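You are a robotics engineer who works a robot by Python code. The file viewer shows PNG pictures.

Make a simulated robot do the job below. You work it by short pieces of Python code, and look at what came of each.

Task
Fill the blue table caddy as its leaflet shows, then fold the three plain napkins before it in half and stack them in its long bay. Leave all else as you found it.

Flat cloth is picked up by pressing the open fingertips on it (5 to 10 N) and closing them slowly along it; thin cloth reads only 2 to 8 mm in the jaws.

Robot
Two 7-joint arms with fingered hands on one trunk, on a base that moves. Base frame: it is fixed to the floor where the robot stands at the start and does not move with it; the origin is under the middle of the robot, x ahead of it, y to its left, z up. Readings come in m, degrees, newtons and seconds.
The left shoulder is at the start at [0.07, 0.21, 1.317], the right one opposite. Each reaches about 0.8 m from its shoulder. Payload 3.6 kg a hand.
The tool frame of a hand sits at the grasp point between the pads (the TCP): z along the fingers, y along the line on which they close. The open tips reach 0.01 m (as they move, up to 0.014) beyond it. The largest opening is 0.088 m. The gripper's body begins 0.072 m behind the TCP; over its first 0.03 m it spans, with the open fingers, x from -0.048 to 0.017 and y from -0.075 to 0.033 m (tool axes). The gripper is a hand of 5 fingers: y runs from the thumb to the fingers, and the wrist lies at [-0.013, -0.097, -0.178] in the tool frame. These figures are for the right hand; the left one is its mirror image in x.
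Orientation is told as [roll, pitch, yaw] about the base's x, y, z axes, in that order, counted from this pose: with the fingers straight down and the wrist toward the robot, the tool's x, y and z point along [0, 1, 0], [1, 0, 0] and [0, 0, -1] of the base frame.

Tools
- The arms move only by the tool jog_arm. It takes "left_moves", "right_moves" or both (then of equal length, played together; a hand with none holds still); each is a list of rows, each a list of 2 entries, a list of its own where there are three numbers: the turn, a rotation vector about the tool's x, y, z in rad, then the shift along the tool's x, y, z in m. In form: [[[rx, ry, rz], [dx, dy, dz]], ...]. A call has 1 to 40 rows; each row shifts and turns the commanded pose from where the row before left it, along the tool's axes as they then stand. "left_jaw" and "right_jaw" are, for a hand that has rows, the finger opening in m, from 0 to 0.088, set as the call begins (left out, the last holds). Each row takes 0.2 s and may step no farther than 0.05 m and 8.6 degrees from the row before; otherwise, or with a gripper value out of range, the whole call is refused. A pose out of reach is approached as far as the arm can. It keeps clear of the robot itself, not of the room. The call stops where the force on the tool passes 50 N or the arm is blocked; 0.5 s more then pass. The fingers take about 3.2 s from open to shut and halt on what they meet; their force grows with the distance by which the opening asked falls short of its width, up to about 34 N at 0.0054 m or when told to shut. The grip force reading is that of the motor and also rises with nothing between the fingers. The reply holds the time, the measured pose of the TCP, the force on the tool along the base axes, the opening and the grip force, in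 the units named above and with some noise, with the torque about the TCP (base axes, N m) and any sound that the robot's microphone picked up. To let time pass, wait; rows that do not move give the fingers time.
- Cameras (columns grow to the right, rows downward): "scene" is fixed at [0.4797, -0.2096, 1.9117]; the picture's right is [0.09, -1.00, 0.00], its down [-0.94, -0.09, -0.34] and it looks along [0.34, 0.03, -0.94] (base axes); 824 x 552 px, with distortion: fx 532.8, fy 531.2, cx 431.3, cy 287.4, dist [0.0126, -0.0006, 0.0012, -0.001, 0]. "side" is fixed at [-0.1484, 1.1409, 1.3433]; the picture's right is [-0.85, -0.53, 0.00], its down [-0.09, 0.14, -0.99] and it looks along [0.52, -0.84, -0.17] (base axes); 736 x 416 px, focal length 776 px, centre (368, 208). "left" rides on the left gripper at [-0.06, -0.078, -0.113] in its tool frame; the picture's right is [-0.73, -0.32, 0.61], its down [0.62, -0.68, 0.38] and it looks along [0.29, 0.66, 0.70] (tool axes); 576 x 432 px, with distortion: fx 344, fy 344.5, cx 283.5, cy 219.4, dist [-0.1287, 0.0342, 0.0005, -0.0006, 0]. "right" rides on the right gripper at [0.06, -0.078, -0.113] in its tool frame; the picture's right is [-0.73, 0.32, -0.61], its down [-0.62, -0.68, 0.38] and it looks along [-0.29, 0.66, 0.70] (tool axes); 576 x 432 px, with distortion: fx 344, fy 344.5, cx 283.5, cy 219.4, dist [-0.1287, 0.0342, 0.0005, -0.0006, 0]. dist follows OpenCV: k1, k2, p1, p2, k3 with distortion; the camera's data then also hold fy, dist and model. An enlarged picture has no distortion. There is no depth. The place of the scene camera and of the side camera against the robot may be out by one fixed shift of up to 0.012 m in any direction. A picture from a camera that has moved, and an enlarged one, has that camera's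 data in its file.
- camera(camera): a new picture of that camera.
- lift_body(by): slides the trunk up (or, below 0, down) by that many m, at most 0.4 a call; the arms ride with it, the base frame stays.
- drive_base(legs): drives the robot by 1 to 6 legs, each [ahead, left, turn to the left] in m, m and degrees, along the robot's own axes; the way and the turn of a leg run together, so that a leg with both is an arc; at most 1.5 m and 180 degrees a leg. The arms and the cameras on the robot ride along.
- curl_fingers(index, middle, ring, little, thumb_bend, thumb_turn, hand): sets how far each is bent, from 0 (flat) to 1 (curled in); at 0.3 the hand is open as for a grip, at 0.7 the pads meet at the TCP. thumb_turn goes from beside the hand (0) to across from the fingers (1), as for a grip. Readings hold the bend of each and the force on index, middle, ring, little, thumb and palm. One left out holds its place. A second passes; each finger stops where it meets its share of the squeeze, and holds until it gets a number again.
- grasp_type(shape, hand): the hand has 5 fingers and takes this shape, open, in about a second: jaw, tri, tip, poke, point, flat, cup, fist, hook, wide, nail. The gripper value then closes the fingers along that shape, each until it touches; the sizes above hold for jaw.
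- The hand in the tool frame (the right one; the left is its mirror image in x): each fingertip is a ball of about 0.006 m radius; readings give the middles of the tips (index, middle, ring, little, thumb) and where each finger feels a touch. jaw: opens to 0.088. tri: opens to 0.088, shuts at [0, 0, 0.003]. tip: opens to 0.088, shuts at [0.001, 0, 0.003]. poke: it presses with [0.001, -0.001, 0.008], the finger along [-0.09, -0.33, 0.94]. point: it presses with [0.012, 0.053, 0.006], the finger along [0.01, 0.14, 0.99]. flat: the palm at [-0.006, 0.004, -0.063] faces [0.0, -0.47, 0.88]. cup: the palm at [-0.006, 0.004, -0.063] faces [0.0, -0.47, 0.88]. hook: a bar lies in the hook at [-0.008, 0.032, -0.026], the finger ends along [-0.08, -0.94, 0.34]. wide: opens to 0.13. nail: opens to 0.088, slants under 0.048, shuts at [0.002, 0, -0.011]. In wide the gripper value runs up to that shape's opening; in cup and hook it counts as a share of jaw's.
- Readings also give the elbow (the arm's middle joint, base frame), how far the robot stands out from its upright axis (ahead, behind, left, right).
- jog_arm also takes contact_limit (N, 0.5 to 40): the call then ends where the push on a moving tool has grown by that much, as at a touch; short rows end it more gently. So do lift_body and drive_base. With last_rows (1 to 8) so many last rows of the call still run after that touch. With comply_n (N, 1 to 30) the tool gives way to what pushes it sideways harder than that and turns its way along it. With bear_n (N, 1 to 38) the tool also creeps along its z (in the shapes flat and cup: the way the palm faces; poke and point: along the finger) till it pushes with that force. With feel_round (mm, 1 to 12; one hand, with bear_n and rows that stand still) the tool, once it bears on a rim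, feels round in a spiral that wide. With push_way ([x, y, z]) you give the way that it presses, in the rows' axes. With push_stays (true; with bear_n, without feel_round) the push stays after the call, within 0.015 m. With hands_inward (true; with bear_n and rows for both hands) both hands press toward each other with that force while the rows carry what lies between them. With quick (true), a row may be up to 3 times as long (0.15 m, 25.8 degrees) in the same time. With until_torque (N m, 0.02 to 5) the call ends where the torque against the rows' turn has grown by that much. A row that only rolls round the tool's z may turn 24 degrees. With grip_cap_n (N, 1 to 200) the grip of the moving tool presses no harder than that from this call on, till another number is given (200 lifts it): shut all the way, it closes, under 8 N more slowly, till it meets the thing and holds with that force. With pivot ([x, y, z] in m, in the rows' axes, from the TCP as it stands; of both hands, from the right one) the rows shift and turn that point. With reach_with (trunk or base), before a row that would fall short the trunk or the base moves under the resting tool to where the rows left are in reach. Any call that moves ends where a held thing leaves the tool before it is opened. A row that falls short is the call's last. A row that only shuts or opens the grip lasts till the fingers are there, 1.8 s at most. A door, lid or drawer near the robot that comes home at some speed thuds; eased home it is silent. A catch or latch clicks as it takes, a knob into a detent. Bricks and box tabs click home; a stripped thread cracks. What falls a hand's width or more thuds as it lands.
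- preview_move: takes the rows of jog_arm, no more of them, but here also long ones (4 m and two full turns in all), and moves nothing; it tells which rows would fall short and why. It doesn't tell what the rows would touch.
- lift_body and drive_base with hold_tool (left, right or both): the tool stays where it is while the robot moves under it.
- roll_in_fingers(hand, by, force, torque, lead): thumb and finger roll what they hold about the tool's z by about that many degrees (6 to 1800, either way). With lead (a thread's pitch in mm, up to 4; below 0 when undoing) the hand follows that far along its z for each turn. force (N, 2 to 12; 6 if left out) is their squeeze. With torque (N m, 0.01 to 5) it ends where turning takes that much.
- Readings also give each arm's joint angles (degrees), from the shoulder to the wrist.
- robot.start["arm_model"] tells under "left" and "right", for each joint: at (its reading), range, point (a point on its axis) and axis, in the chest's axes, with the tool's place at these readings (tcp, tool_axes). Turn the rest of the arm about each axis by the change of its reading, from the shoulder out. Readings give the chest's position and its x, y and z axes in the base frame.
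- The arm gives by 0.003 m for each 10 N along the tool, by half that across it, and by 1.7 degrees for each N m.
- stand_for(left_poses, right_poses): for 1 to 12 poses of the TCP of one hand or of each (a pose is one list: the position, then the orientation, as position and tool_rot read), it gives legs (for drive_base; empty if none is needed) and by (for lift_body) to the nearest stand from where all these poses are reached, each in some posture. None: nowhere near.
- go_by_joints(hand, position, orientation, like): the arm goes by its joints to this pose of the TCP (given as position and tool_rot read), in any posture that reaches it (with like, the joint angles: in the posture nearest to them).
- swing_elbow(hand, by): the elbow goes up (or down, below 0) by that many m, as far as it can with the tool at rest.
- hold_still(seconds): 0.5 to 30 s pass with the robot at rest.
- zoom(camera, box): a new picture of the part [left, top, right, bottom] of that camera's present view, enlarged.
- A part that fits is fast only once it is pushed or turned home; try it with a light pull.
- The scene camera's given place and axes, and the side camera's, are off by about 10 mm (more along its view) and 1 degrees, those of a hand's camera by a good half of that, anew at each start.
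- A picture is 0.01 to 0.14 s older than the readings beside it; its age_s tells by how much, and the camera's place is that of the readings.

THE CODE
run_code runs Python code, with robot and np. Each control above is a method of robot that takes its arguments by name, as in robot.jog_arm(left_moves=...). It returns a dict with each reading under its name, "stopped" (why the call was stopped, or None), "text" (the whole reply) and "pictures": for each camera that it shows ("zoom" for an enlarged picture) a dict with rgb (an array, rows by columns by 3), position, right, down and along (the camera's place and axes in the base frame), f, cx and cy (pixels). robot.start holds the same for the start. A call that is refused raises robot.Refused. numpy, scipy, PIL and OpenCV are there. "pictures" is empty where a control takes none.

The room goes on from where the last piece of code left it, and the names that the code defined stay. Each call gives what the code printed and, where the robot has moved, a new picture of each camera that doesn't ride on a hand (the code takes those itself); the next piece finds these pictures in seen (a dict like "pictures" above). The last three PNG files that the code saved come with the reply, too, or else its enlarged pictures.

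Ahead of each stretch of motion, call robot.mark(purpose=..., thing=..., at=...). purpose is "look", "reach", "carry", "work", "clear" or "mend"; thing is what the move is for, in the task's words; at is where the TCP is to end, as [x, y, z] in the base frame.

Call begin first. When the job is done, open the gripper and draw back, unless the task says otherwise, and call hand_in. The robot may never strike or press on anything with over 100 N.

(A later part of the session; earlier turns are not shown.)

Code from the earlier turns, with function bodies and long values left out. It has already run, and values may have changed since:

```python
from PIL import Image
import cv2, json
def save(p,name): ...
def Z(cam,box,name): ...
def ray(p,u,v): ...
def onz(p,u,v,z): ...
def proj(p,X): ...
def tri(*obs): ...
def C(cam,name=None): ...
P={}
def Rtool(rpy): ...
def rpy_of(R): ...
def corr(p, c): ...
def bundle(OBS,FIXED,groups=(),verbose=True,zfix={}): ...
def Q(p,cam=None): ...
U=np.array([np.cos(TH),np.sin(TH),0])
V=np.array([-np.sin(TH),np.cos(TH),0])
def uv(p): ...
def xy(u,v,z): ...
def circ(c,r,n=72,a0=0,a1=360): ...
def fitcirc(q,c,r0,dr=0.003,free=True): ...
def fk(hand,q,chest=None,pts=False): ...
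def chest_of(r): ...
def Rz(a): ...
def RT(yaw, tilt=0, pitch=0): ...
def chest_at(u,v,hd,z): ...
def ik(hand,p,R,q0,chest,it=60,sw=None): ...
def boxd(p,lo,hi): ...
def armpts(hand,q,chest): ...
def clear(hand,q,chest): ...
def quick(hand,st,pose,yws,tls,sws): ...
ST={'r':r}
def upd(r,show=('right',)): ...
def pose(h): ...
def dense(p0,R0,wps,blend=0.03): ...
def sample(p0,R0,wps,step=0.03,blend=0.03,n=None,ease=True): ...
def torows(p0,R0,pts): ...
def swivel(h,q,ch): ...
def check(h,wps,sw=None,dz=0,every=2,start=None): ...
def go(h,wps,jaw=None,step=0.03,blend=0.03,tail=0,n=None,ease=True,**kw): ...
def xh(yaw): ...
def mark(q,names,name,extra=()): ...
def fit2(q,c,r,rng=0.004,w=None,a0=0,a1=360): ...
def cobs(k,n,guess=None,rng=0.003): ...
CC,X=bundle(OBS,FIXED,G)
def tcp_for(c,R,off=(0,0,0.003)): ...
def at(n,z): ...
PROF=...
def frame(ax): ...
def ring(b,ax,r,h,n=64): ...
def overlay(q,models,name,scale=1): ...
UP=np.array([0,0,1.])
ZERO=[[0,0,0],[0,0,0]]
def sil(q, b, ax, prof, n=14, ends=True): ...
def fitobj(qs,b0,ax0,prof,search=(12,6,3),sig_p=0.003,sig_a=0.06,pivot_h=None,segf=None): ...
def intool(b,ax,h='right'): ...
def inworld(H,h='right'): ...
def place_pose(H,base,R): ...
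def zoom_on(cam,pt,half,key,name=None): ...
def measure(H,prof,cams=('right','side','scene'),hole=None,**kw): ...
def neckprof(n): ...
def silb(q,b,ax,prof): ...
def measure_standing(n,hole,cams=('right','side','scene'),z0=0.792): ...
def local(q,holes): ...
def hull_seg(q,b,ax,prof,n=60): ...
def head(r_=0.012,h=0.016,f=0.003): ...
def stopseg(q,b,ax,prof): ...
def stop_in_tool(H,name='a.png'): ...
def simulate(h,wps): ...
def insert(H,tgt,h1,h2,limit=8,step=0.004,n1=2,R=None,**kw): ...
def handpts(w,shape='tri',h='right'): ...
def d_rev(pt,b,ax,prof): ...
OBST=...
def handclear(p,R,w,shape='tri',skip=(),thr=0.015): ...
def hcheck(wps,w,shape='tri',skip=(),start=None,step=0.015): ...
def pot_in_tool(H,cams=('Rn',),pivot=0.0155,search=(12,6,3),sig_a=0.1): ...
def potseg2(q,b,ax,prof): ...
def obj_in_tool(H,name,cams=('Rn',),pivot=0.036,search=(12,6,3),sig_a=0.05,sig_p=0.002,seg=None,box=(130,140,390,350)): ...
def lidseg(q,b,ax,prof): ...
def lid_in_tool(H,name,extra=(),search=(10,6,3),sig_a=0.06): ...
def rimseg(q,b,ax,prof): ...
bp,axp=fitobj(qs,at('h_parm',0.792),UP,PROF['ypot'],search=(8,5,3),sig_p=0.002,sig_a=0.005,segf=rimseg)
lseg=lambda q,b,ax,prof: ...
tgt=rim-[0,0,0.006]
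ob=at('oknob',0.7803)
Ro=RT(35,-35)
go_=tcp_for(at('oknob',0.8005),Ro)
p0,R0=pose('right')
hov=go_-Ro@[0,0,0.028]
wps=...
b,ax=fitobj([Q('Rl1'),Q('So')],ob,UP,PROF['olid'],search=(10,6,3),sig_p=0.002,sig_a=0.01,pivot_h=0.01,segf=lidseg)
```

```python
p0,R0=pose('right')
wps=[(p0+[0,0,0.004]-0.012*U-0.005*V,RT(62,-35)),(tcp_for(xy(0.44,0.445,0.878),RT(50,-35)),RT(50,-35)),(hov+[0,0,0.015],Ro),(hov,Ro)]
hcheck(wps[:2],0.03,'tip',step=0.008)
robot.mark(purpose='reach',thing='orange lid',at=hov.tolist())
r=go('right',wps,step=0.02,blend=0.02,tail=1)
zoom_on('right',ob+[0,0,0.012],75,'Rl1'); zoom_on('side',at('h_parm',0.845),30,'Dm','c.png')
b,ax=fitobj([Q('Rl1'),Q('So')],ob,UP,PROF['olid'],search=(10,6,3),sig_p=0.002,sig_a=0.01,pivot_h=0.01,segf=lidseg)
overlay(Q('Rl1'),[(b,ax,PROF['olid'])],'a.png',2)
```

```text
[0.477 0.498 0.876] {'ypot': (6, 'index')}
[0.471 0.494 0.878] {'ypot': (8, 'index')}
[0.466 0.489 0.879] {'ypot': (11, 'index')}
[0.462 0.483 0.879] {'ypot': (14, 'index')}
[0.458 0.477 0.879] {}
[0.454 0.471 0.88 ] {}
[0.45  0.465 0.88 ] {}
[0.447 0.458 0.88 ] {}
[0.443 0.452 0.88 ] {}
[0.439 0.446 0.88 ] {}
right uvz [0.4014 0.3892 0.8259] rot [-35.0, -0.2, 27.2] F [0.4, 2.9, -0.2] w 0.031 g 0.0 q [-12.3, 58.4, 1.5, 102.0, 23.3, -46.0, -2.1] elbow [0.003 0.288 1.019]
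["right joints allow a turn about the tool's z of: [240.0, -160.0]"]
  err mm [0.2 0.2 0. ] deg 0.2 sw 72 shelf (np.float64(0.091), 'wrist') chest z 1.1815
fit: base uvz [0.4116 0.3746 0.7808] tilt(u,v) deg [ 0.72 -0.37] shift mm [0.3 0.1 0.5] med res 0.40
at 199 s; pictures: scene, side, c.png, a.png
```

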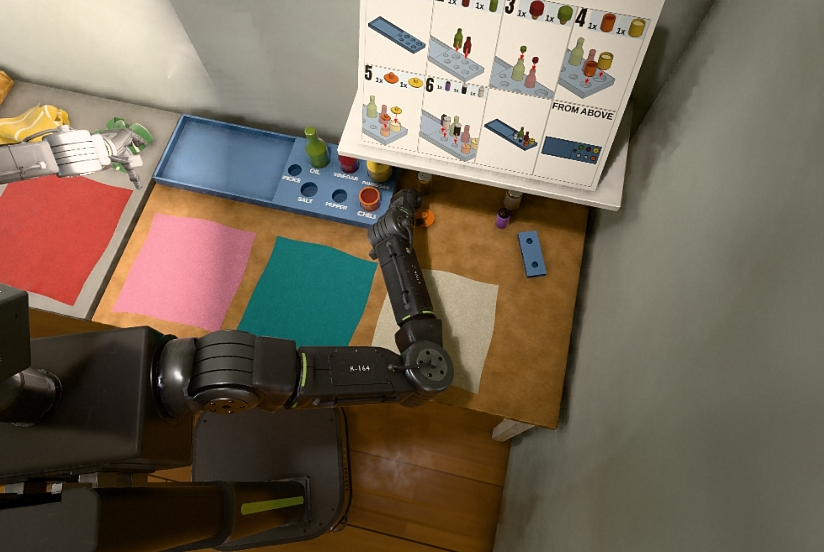

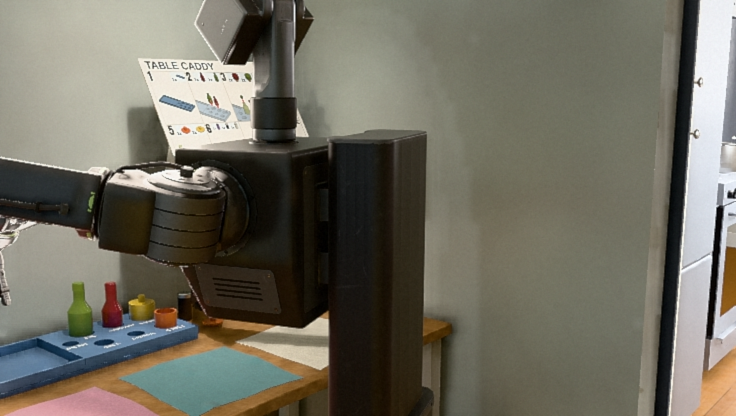

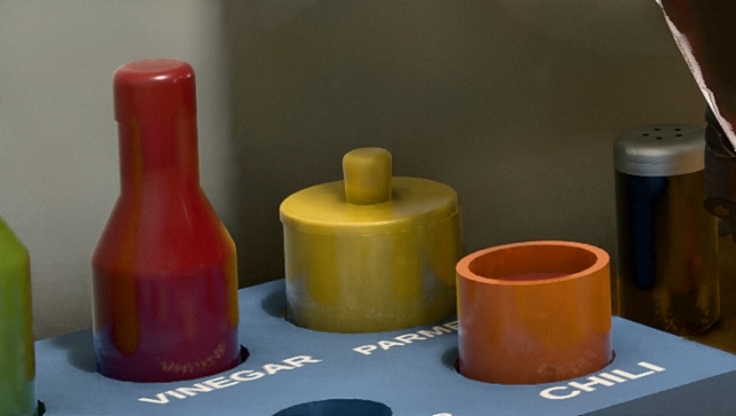

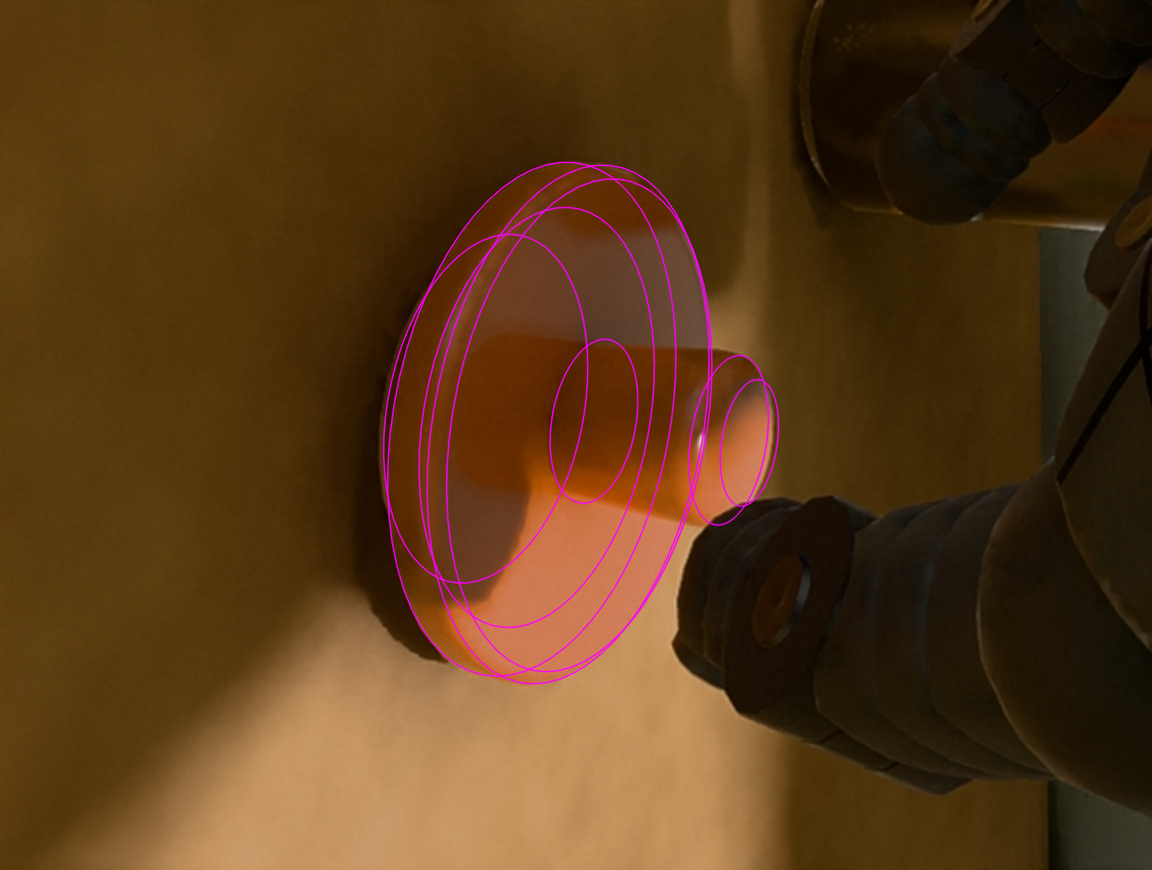

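```python
X['oknob']=xy(0.4117,0.3746,0.8073); go_=tcp_for(at('oknob',0.8012),Ro)
robot.mark(purpose='reach',thing='orange lid',at=go_.tolist())
r=go('right',[(go_,Ro)],step=0.009,tail=1)
r=upd(robot.jog_arm(right_moves=[ZERO],right_jaw=0.0,grip_cap_n=8))
print(r['right_fingertips'],r['right_finger forces'])
Ho=intool(at('oknob',0.7803),UP)
Rc=RT(42,-35); ph,Rh=place_pose(Ho,at('h_chili',0.8436+0.010),Rc)
p0,R0=pose('right')
wps=[(p0+[0,0,0.03],Ro),(tcp_for(xy(0.408,0.41,0.876),Ro),Ro),(ph+[0,0,0.003]-0.02*V,Rh),(ph,Rh)]
check('right',wps); hcheck(wps,0.015,'tip',skip=('olid',),step=0.02)
print(handclear(ph-[0,0,0.016],Rh,0.03,'tip',skip=('opot',)))
zoom_on('right',at('oknob',0.792),80,'Rn'); overlay(Q('Rn'),[(*inworld(Ho),PROF['olid'])],'a.png',2)
```

```text
right uvz [0.4105 0.3756 0.8031] rot [-35.0, -0.1, 27.2] F [0.4, 2.8, 0.1] w 0.031 g 0.1 q [-9.8, 57.3, -1.3, 95.7, 23.7, -41.2, -4.4] elbow [0.007 0.294 1.013]
["right joints allow a turn about the tool's z of: [230.0, -170.0]"]
  err mm [-0.2 -0.4 -0.6] deg 0.1 sw 73 shelf (np.float64(0.107), 'wrist') chest z 1.1815
right uvz [0.4107 0.3756 0.8033] rot [-35.0, -0.1, 27.2] F [0.3, 2.7, 0.1] w 0.0125 g 8.7 q [-9.8, 57.3, -1.3, 95.7, 23.7, -41.2, -4.4] elbow [0.007 0.294 1.013]
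["right joints allow a turn about the tool's z of: [230.0, -170.0]"]
[[0.0008, 0.0104, 0.0035], [-0.007, -0.0035, -0.0446], [-0.0211, -0.0064, -0.0511], [-0.0304, -0.0073, -0.0558], [-0.0001, -0.0125, 0.002]] [6.9, 0.1, 0.1, 0.0, 6.8, 0.0]
0 [0.411 0.376 0.811] e0.000 [ -9.  58.  -1.  96.  25. -42.  -5.] sw73 {'shelf': (0.1, 'wrist'), 'wall': (0.185, 'flange')}
2 [0.409 0.389 0.851] e0.000 [-10.  61.   1. 103.  27. -48.  -3.] sw73 {'shelf': (0.065, 'wrist'), 'wall': (0.186, 'flange')}
4 [0.408 0.428 0.879] e0.000 [ -5.  61.  -2. 108.  27. -56.  -2.] sw70 {'shelf': (0.043, 'wrist'), 'wall': (0.188, 'flange')}
6 [0.41  0.48  0.879] e0.000 [  4.  57.  -9. 110.  25. -59.  -4.] sw65 {'shelf': (0.042, 'wrist'), 'wall': (0.187, 'flange')}
8 [0.41  0.506 0.877] e0.000 [  8.  54. -13. 110.  22. -61.  -4.] sw62 {'shelf': (0.044, 'wrist'), 'wall': (0.186, 'flange')}
every row is in reach
right fingertips at the last pose, as now bent (base frame): [[1.077, -0.005, 0.873], [1.055, 0.005, 0.917], [1.057, -0.004, 0.93], [1.059, -0.008, 0.94], [1.059, -0.019, 0.875]]
[0.411 0.376 0.822] {}
[0.41  0.38  0.838] {}
[0.409 0.391 0.853] {}
[0.408 0.402 0.867] {}
[0.407 0.416 0.877] {}
[0.408 0.433 0.879] {}
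[0.409 0.451 0.879] {}
[0.41  0.47  0.879] {}
[0.41  0.488 0.879] {}
[0.41  0.506 0.877] {}
{}
at 202 s; pictures: scene, side, a.png
```

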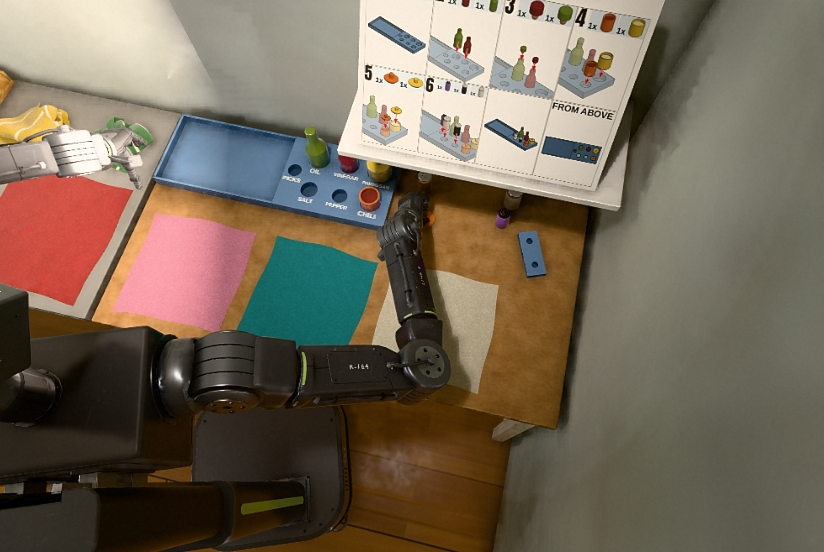

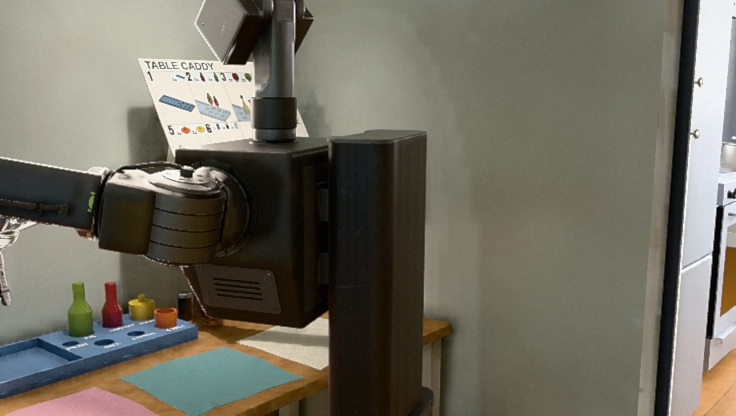

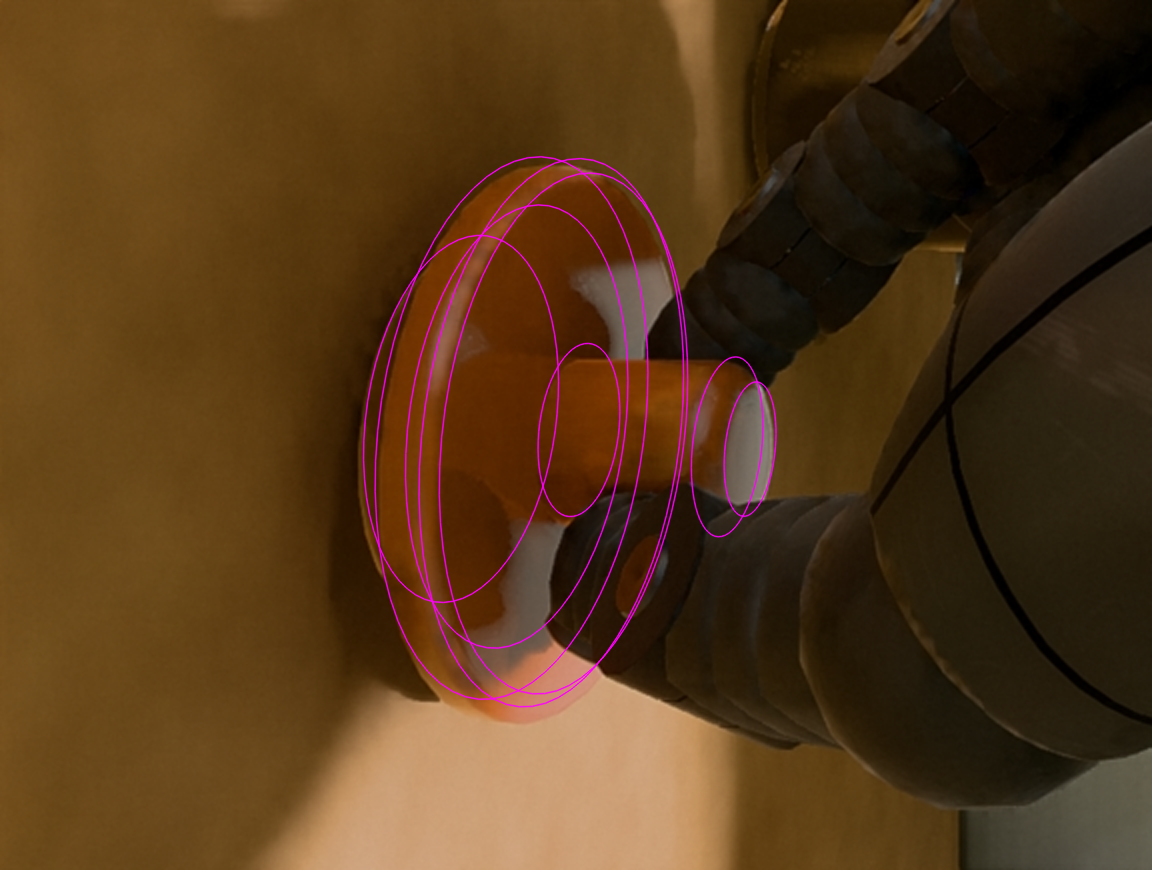

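```python
Ho=(Ho[0]+[0,-0.001,0],Ho[1]); ph,Rh=place_pose(Ho,at('h_chili',0.8436+0.010),Rc); wps[-1]=(ph,Rh)
robot.mark(purpose='carry',thing='orange lid',at=ph.tolist())
r=go('right',wps,step=0.02,tail=1)
print(r['right_fingertips'],r['right_finger forces'])
b0,ax0=inworld(Ho)
zoom_on('right',b0,105,'Rn'); zoom_on('side',b0,28,'Dm')
qs=[Q('Rn'),Q('Dm')]
bp2,axp2=fitobj(qs,at('h_chili',0.7912),UP,PROF['opot'],search=(10,5,3),sig_p=0.002,sig_a=0.005,segf=rimseg)
bl,axl=fitobj(qs,b0,ax0,PROF['olid'],search=(8,4,2),sig_p=0.0015,sig_a=0.05,pivot_h=0.01,segf=lseg)
overlay(qs[0],[(bl,axl,PROF['olid']),(bp2,axp2,PROF['opot'][2:])],'a.png',2)
overlay(qs[1],[(bl,axl,PROF['olid']),(bp2,axp2,PROF['opot'][2:])],'b.png',1)
```

```text
right uvz [0.4111 0.5069 0.8769] rot [-35.0, 0.3, 34.6] F [0.0, 2.5, -0.6] w 0.0125 g 8.3 q [7.6, 54.2, -12.9, 110.7, 22.3, -61.9, -3.9] elbow [0.052 0.323 1.002]
["right joints allow a turn about the tool's z of: [120.0, -140.0]"]
  err mm [0.  0.4 0.3] deg 0.5 sw 62 shelf (np.float64(0.043), 'wrist') chest z 1.1815
[[0.0008, 0.0104, 0.0035], [-0.0065, -0.003, -0.0491], [-0.0215, -0.0032, -0.0549], [-0.0311, -0.0044, -0.0592], [0.0008, -0.012, 0.0017]] [7.4, 0.0, 0.0, 0.1, 7.3, 0.0]
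fit: base uvz [0.4114 0.5043 0.7911] tilt(u,v) deg [ 0.11 -0.42] shift mm [-0.  -0.9 -0.1] med res 0.49
fit: base uvz [0.4116 0.5049 0.8536] tilt(u,v) deg [1.45 0.87] shift mm [ 0.4 -0.2 -0.3] med res 0.50
at 205 s; pictures: scene, side, a.png, b.png
```

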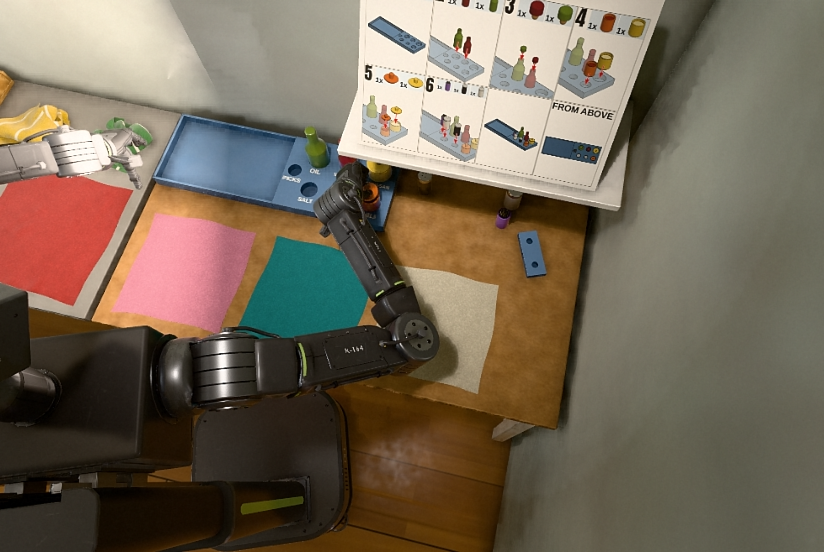

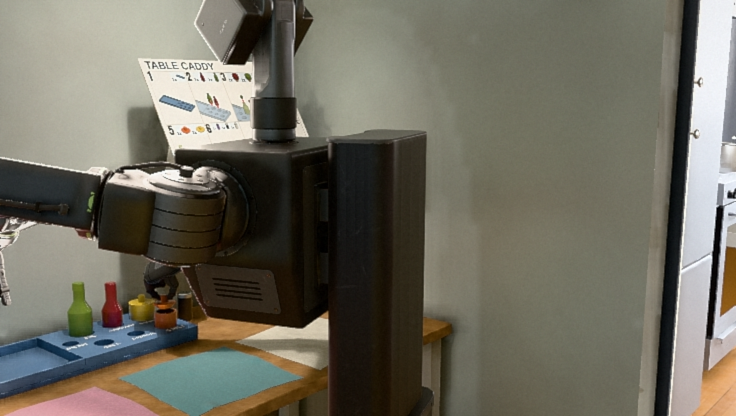

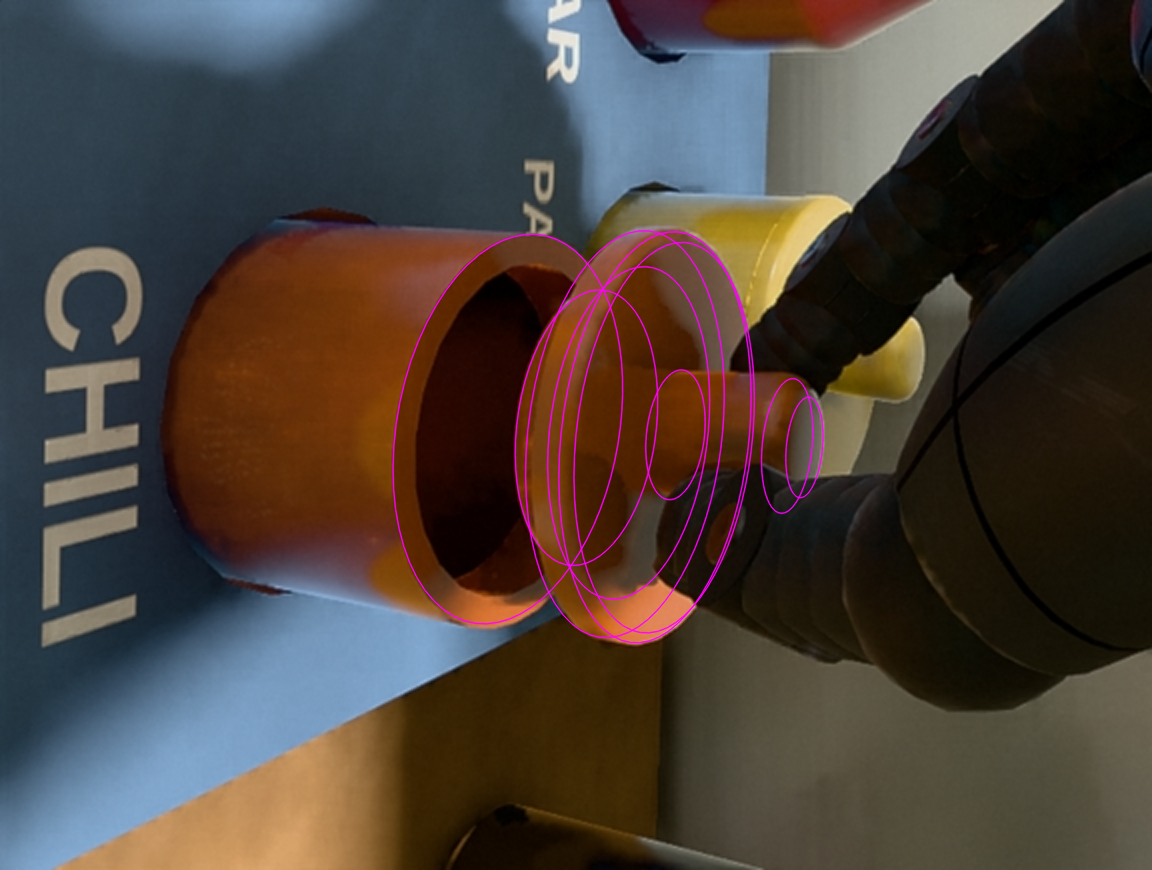

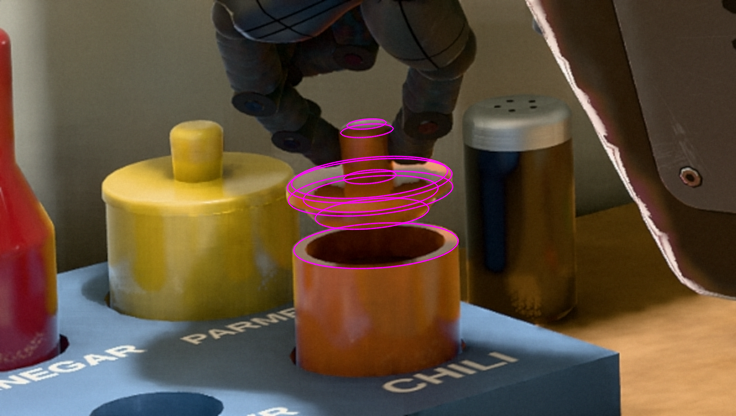

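```python
Ho=intool(bl,axl); rim=bp2+0.0526*axp2; tgt2=rim-[0,0,0.006]
robot.mark(purpose='carry',thing='orange lid',at=place_pose(Ho,tgt2,pose('right')[1])[0].tolist())
r=insert(Ho,tgt2,0.009,-0.0025,limit=5,step=0.003,n1=2)
print(r['right_fingertips'],r['right_finger forces'])
b0,ax0=inworld(Ho)
zoom_on('right',b0,105,'Rn','a.png'); zoom_on('side',b0,24,'Dm','b.png')
```

```text
right uvz [0.41   0.5061 0.8594] rot [-35.3, -1.5, 34.6] F [0.1, 2.3, 2.8] w 0.0115 g 8.3 q [4.7, 52.9, -12.5, 109.4, 19.2, -57.5, -2.6] elbow [0.042 0.325 0.995]
["right joints allow a turn about the tool's z of: [120.0, -150.0]"]
held base - target mm [-0.4  0.7 -1.6]
[[0.001, 0.011, 0.0031], [-0.0065, -0.003, -0.0491], [-0.0215, -0.0024, -0.0552], [-0.0311, -0.0044, -0.0592], [0.0, -0.0119, 0.0017]] [6.9, 0.2, 0.0, 0.0, 7.2, 0.0]
at 207 s; pictures: scene, side, a.png, b.png
```

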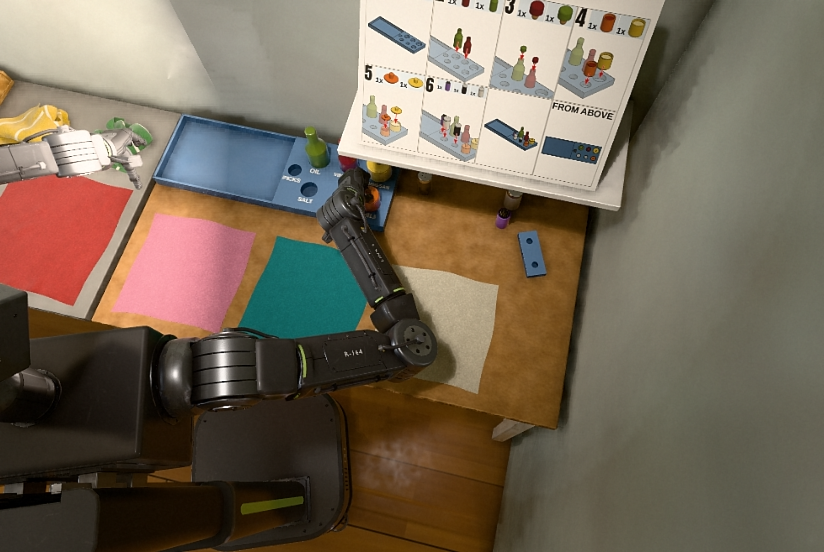

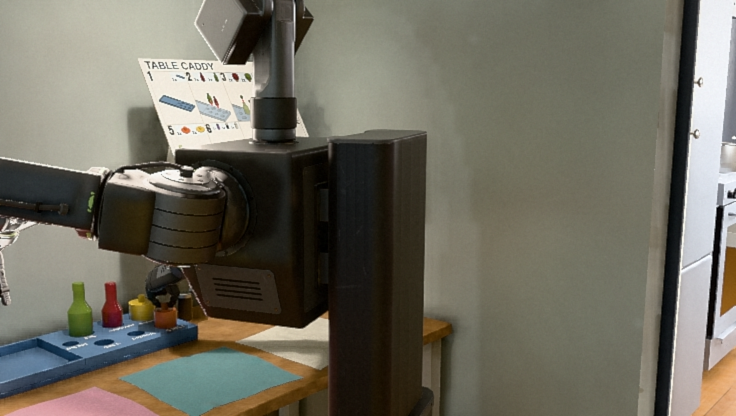

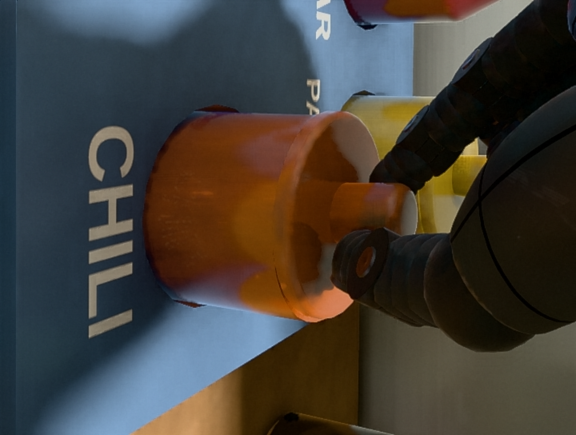

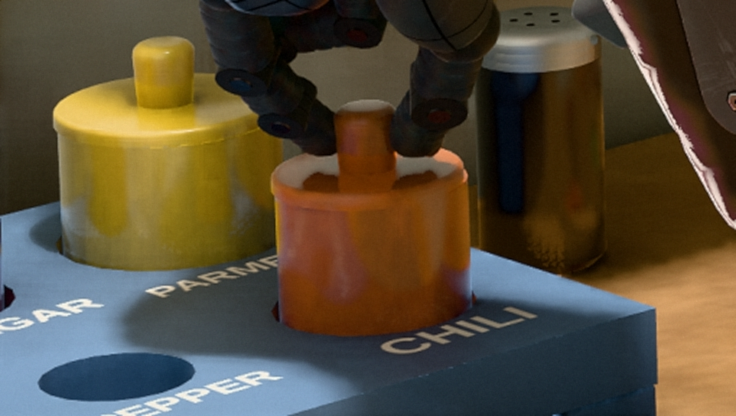

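```python
OBST.pop('olid'); OBST['opot']=(bp2,UP,[(0.0203,0),(0.0233,0.003),(0.0233,0.0576),(0.0075,0.0577),(0.0075,0.074)])
pk=at('picks_top',0.7803); sb=at('salt_top',0.7803); pb=at('pep_top',0.7803)
zoom_on('scene',pk+[0.02,0,0.03],42,'So'); overlay(Q('So'),[(pk,UP,PROF['picks']),(sb,UP,PROF['salt'])],'a.png')
q0=ST['r']['right_joint angles']; ch=chest_of(ST['r'])
for yaw in (0,15,30,45):
    for tilt in (-25,-35):
        R=RT(yaw,tilt); g=tcp_for(at('picks_top',0.820),R); q,e=ik('right',g,R,[-15,57,0,90,24,-40,-4],ch)
        print(yaw,tilt,'e%.4f'%e,q.round(),'sw%.0f'%swivel('right',q,ch),clear('right',q,ch)['shelf'],handclear(g,R,0.046,'tri',skip=('picks',),thr=0.02))
print()
for yaw in (30,45,60,75):
    for tilt in (-25,-35):
        R=RT(yaw,tilt); g=tcp_for(at('h_picks',0.832),R); q,e=ik('right',g,R,q0,ch)
        print(yaw,tilt,'e%.4f'%e,q.round(),'sw%.0f'%swivel('right',q,ch),handclear(g,R,0.042,'tri',skip=('picks',),thr=0.02))
```

```text
0 -25 e0.0000 [  9.  60.  -2.  61.  36. -46.  -1.] sw67 (np.float64(0.062), 'wrist') {'salt': (1, 'middle')}
0 -35 e0.0000 [  9.  56.   1.  65.  18. -49.   3.] sw62 (np.float64(0.076), 'wrist') {'salt': (2, 'middle')}
15 -25 e0.0000 [  6.  67.  -8.  59.  60. -35. -23.] sw80 (np.float64(0.062), 'wrist') {'salt': (6, 'middle')}
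15 -35 e0.0000 [  1.  64.  -3.  66.  37. -35. -10.] sw77 (np.float64(0.076), 'wrist') {'salt': (7, 'middle')}
30 -25 e0.0001 [  8.  69. -12.  53.  91. -33. -59.] sw84 (np.float64(0.062), 'wrist') {'salt': (12, 'middle')}
30 -35 e0.0000 [  1.  74. -18.  63.  74. -19. -38.] sw97 (np.float64(0.078), 'wrist') {'salt': (12, 'middle')}
45 -25 e0.0000 [ 17.  66. -12.  41. 105. -45. -93.] sw76 (np.float64(0.062), 'wrist') {'salt': (19, 'middle')}
45 -35 e0.0000 [  1.  71. -12.  54. 113. -27. -93.] sw90 (np.float64(0.079), 'wrist') {'salt': (19, 'middle')}

30 -25 e0.0000 [ 34.  19. -29.  82.   2. -73.   8.] sw34 {'caddy': (11, 'index')}
30 -35 e0.0000 [ 34.  17. -33.  81.  -9. -74.   8.] sw34 {'caddy': (10, 'index')}
45 -25 e0.0000 [ 34.  25. -31.  85.  15. -65.  -5.] sw40 {'caddy': (11, 'index')}
45 -35 e0.0000 [ 32.  24. -34.  86.   3. -65.  -3.] sw39 {'caddy': (10, 'index')}
60 -25 e0.0000 [ 35.  31. -34.  84.  31. -58. -20.] sw46 {'caddy': (11, 'index')}
60 -35 e0.0000 [ 32.  31. -35.  88.  17. -56. -17.] sw46 {'caddy': (10, 'index')}
75 -25 e0.0000 [ 38.  36. -38.  81.  50. -52. -40.] sw54 {'caddy': (11, 'index')}
75 -35 e0.0000 [ 34.  37. -40.  87.  37. -46. -34.] sw55 {'caddy': (10, 'index')}
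at 207 s; pictures: a.png
```

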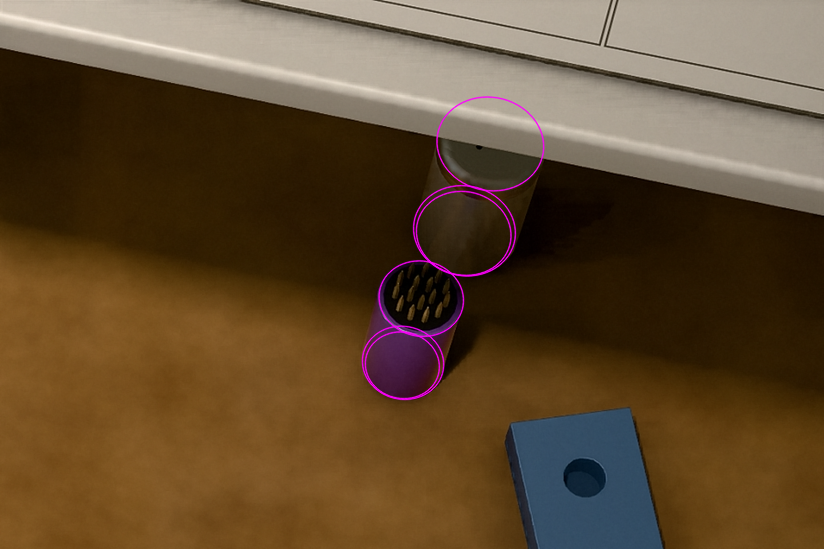

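```python
p0,R0=pose('right')
w1=[(p0+[0,0,0.018]+0.008*xh(42),R0),(tcp_for(xy(0.385,0.46,0.885),RT(32,-33)),RT(32,-33))]
hcheck(w1,0.03,'tip',step=0.012); print(handclear(*w1[-1],0.088,'tri',thr=0.03))
Rk=RT(22,-30); gk=tcp_for(at('picks_top',0.8205),Rk); hk=gk-Rk@[0,0,0.012]+0.03*xh(22)+[0,0,0.018]
w2=[(tcp_for(xy(0.395,0.32,0.875),RT(25,-30)),RT(25,-30)),(hk,Rk)]
check('right',w1+w2+[(gk,Rk)],every=3); hcheck(w2+[(gk,Rk)],0.05,'tri',start=w1[-1],step=0.02)
```

```text
[0.407 0.509 0.869] {'opot': (8, 'index')}
[0.404 0.507 0.876] {'opot': (8, 'index')}
[0.4  0.5  0.88] {'opot': (7, 'index')}
[0.396 0.491 0.882] {'opot': (8, 'index')}
[0.392 0.481 0.884] {'opot': (11, 'index')}
[0.388 0.471 0.886] {}
[0.384 0.461 0.888] {}
{'opot': (13, 'index')}
0 [0.408 0.508 0.867] e0.000 [  5.  53. -12. 110.  20. -59.  -3.] sw62 {'shelf': (0.058, 'wrist'), 'wall': (0.191, 'flange')}
3 [0.385 0.453 0.887] e0.000 [ -3.  58.  -2. 115.  23. -65.   5.] sw66 {'shelf': (0.049, 'wrist'), 'wall': (0.207, 'flange')}
6 [0.391 0.369 0.881] e0.000 [-17.  63.  12. 107.  31. -55.   2.] sw73 {'shelf': (0.043, 'wrist'), 'wall': (0.198, 'flange')}
9 [0.406 0.289 0.868] e0.000 [-21.  66.  17.  93.  41. -46.  -6.] sw78 {'shelf': (0.039, 'wrist'), 'wall': (0.18, 'flange')}
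12 [0.434 0.216 0.84 ] e0.000 [ -7.  68.   3.  71.  54. -34. -21.] sw81 {'shelf': (0.053, 'wrist'), 'wall': (0.152, 'flange')}
14 [0.442 0.195 0.823] e0.000 [  1.  66.  -3.  62.  61. -32. -32.] sw79 {'shelf': (0.069, 'wrist'), 'wall': (0.144, 'flange')}
every row is in reach
right fingertips at the last pose, as now bent (base frame): [[1.069, -0.321, 0.819], [1.052, -0.306, 0.868], [1.053, -0.315, 0.88], [1.052, -0.322, 0.889], [1.047, -0.327, 0.821]]
[0.386 0.442 0.886] {}
[0.387 0.423 0.885] {}
[0.388 0.404 0.883] {}
[0.39  0.385 0.882] {}
[0.391 0.366 0.881] {}
[0.393 0.346 0.879] {}
[0.394 0.327 0.878] {}
[0.399 0.309 0.874] {}
[0.405 0.292 0.869] {}
[0.412 0.274 0.864] {}
[0.418 0.257 0.859] {}
[0.424 0.239 0.854] {}
[0.43  0.223 0.847] {}
[0.436 0.209 0.835] {'picks': (11, 'middle')}
[0.442 0.195 0.823] {'picks': (10, 'thumb'), 'salt': (8, 'middle')}
at 207 s; pictures: scene, side
```

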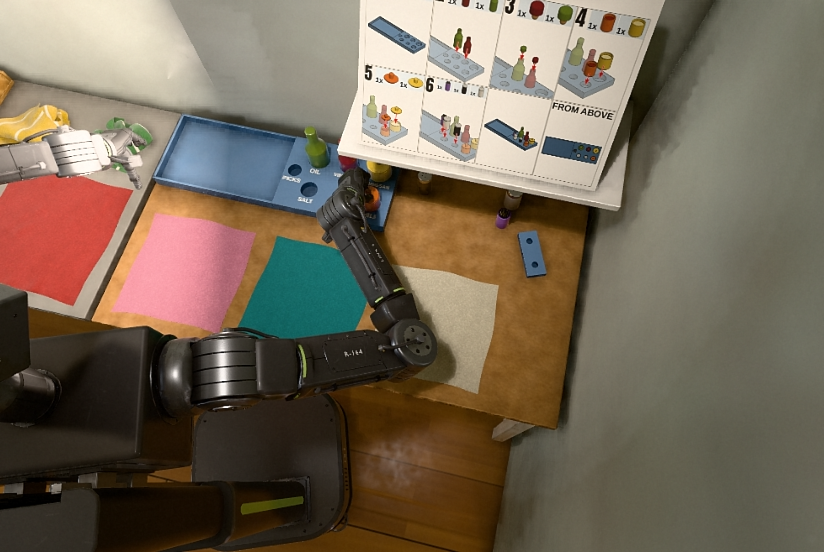

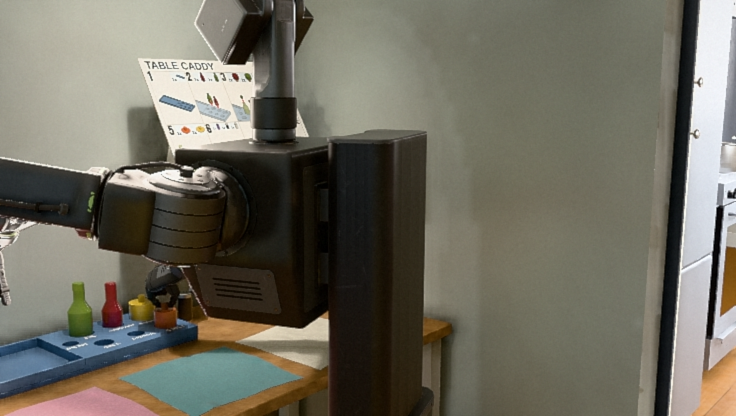

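```python
def release(jaw,up=0.0015,n=3):
    p,R=pose('right')
    return upd(robot.jog_arm(right_moves=[[[0,0,0],(R.T@np.array([0,0,up])).tolist()]]+[ZERO]*(n-1),right_jaw=jaw))
w1[-1]=(tcp_for(xy(0.383,0.43,0.885),RT(30,-32)),RT(30,-32))
robot.mark(purpose='clear',thing='orange lid',at=w1[-1][0].tolist())
r=release(0.03,0.002)
r=go('right',w1,step=0.022,blend=0.02)
if not r['stopped']:
    robot.mark(purpose='reach',thing='picks holder',at=hk.tolist())
    r=upd(robot.grasp_type(shape='tri',hand='right'))
    r=go('right',w2,jaw=0.046,step=0.022,tail=1)
    zoom_on('right',pk+[0,0,0.03],95,'Rl1'); zoom_on('side',at('h_chili',0.845),30,'Dm','c.png')
    overlay(Q('Rl1'),[(pk,UP,PROF['picks']),(sb,UP,PROF['salt'])],'a.png',2)
```

```text
right uvz [0.4103 0.5055 0.8601] rot [-35.2, -1.4, 34.6] F [-0.1, 2.7, -0.2] w 0.029 g 0.0 q [4.8, 53.1, -12.4, 109.6, 19.4, -57.7, -2.7] elbow [0.042 0.324 0.996]
["right joints allow a turn about the tool's z of: [120.0, -150.0]"]
right uvz [0.3821 0.4317 0.8874] rot [-32.2, -0.2, 22.4] F [0.6, 2.7, -0.6] w 0.0305 g 0.1 q [-9.0, 60.2, 3.1, 115.2, 24.4, -63.8, 6.0] elbow [0.015 0.287 1.028]
["right joints allow a turn about the tool's z of: [120.0, -80.0]"]
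  err mm [-0.1  0.3 -0.1] deg 0.3 sw 68 shelf (np.float64(0.051), 'wrist') chest z 1.1815
right uvz [0.3822 0.4318 0.8871] rot [-32.1, -0.2, 22.2] F [0.5, 2.7, -0.3] w 0.079 g 0.1 q [-8.8, 60.1, 3.0, 115.1, 24.3, -63.9, 6.1] elbow [0.015 0.287 1.027]
right uvz [0.4277 0.2288 0.8523] rot [-30.1, 0.2, 14.6] F [0.4, 2.3, 0.1] w 0.046 g 0.1 q [-13.4, 67.5, 10.6, 78.1, 50.1, -38.5, -17.5] elbow [0.017 0.268 1.066]
["right joints allow a turn about the tool's z of: [160.0, -70.0]"]
  err mm [-0.7  0.2  0.8] deg 0.4 sw 79 shelf (np.float64(0.042), 'wrist') chest z 1.1815
at 214 s; pictures: scene, side, c.png, a.png
```

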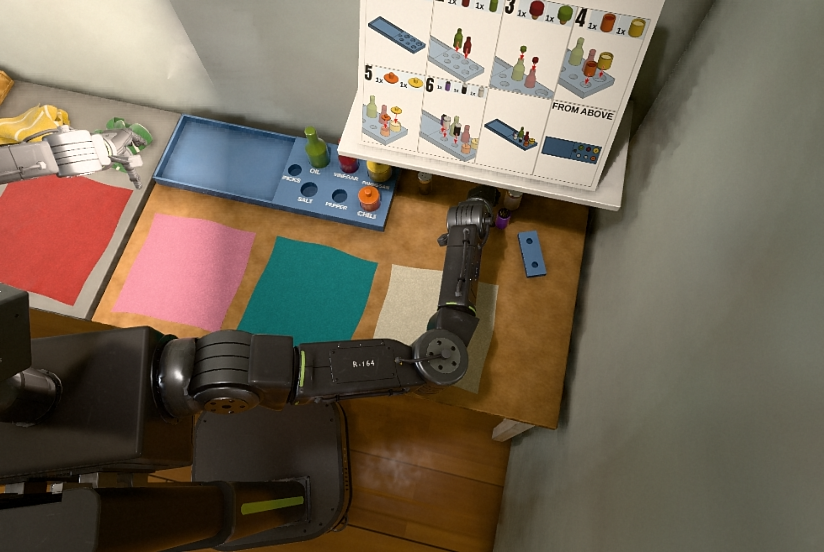

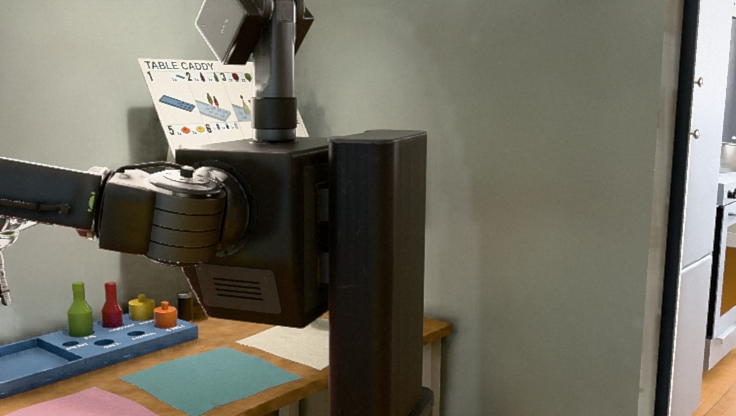

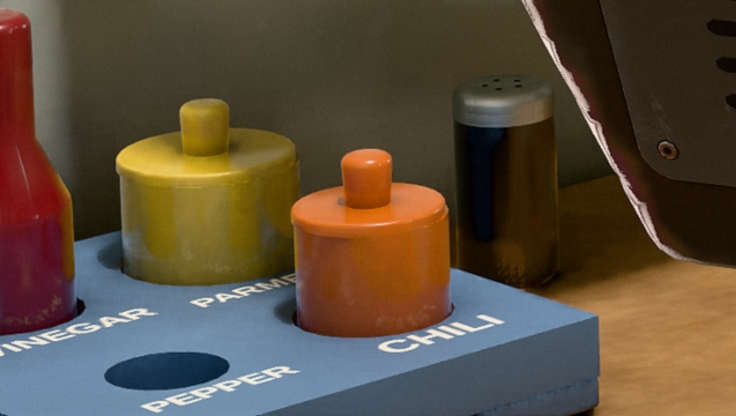

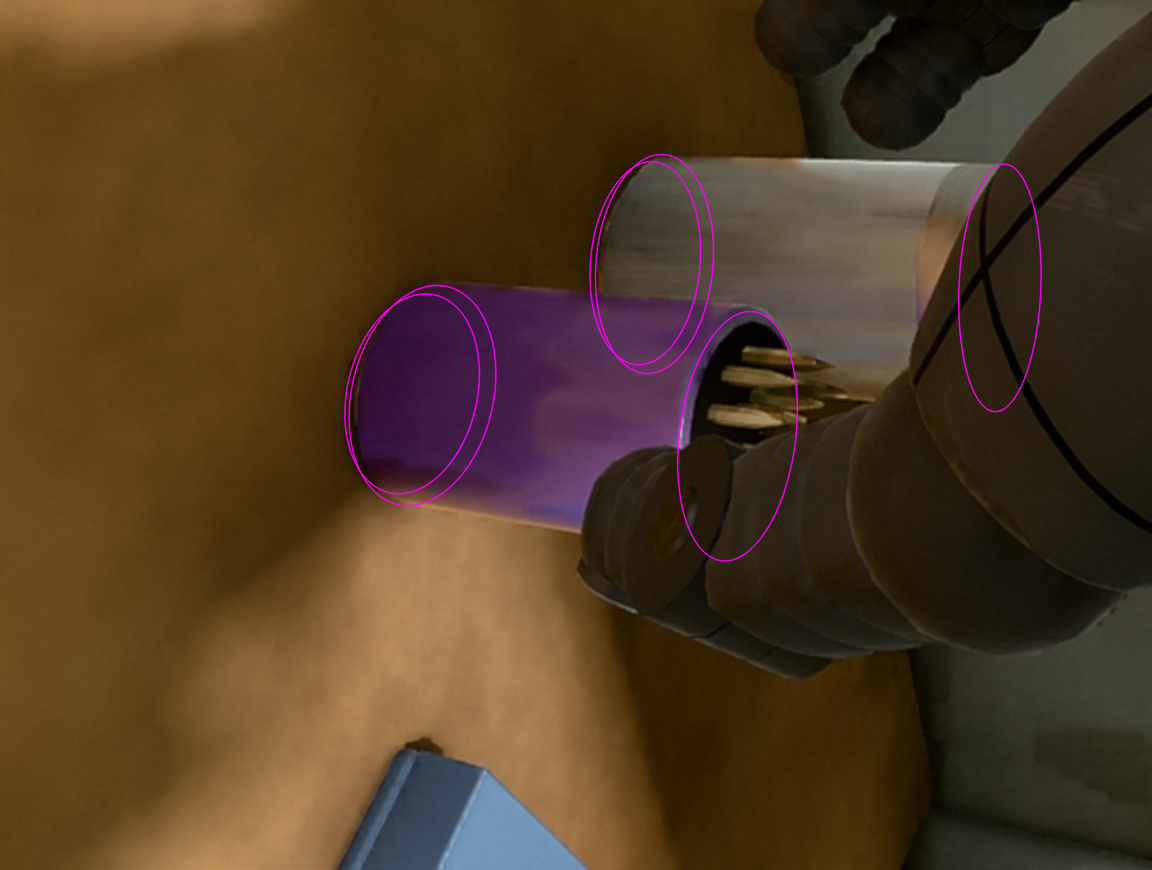

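```python
b,ax=fitobj([Q('Rl1'),Q('So')],pk,UP,PROF['picks'],search=(8,4,3),sig_p=0.0015,sig_a=0.005)
print(ST['r']['right_fingertips'])
pk=np.r_[(pk[:2]+b[:2])/2,0.7803]; gk=tcp_for(np.r_[pk[:2],0.8205],Rk)
robot.mark(purpose='reach',thing='picks holder',at=gk.tolist())
r=go('right',[(gk,Rk)],step=0.012,tail=1)
r=upd(robot.jog_arm(right_moves=[ZERO],right_jaw=0.0,grip_cap_n=10))
print(r['right_fingertips'],r['right_finger forces'])
Hk=intool(pk,UP)
zoom_on('right',pk+[0,0,0.03],100,'Rn'); overlay(Q('Rn'),[(*inworld(Hk),PROF['picks'])],'a.png',2)
```

```text
fit: base uvz [0.4427 0.1946 0.7812] tilt(u,v) deg [-0.01 -0.75] shift mm [0.3 0.2 0.9] med res 0.50
[[0.0076, 0.029, 0.0038], [-0.0068, 0.0289, 0.0036], [-0.0205, -0.0063, -0.0462], [-0.0302, -0.0072, -0.0525], [-0.0001, -0.0304, 0.0025]]
right uvz [0.4421 0.1958 0.8232] rot [-29.9, 0.0, 14.2] F [0.5, 2.7, -0.3] w 0.046 g 0.1 q [-0.6, 65.0, 0.8, 63.0, 58.6, -33.1, -31.7] elbow [0.039 0.284 1.052]
["right joints allow a turn about the tool's z of: [130.0, -50.0]"]
  err mm [0.1 0.2 0.1] deg 0.1 sw 77 shelf (np.float64(0.067), 'wrist') chest z 1.1815
right uvz [0.4423 0.1957 0.8235] rot [-29.9, -0.1, 14.2] F [0.4, 2.4, -0.2] w 0.0225 g 9.7 q [-0.6, 65.0, 0.8, 63.1, 58.6, -33.1, -31.7] elbow [0.039 0.284 1.052]
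["right joints allow a turn about the tool's z of: [130.0, -50.0]"]
[[0.008, 0.0159, 0.0043], [-0.0069, 0.0156, 0.0029], [-0.0205, -0.0067, -0.0505], [-0.03, -0.0074, -0.0562], [0.0, -0.0204, 0.0026]] [5.3, 4.2, 0.1, 0.1, 9.1, 0.0]
at 218 s; pictures: scene, side, a.png
```

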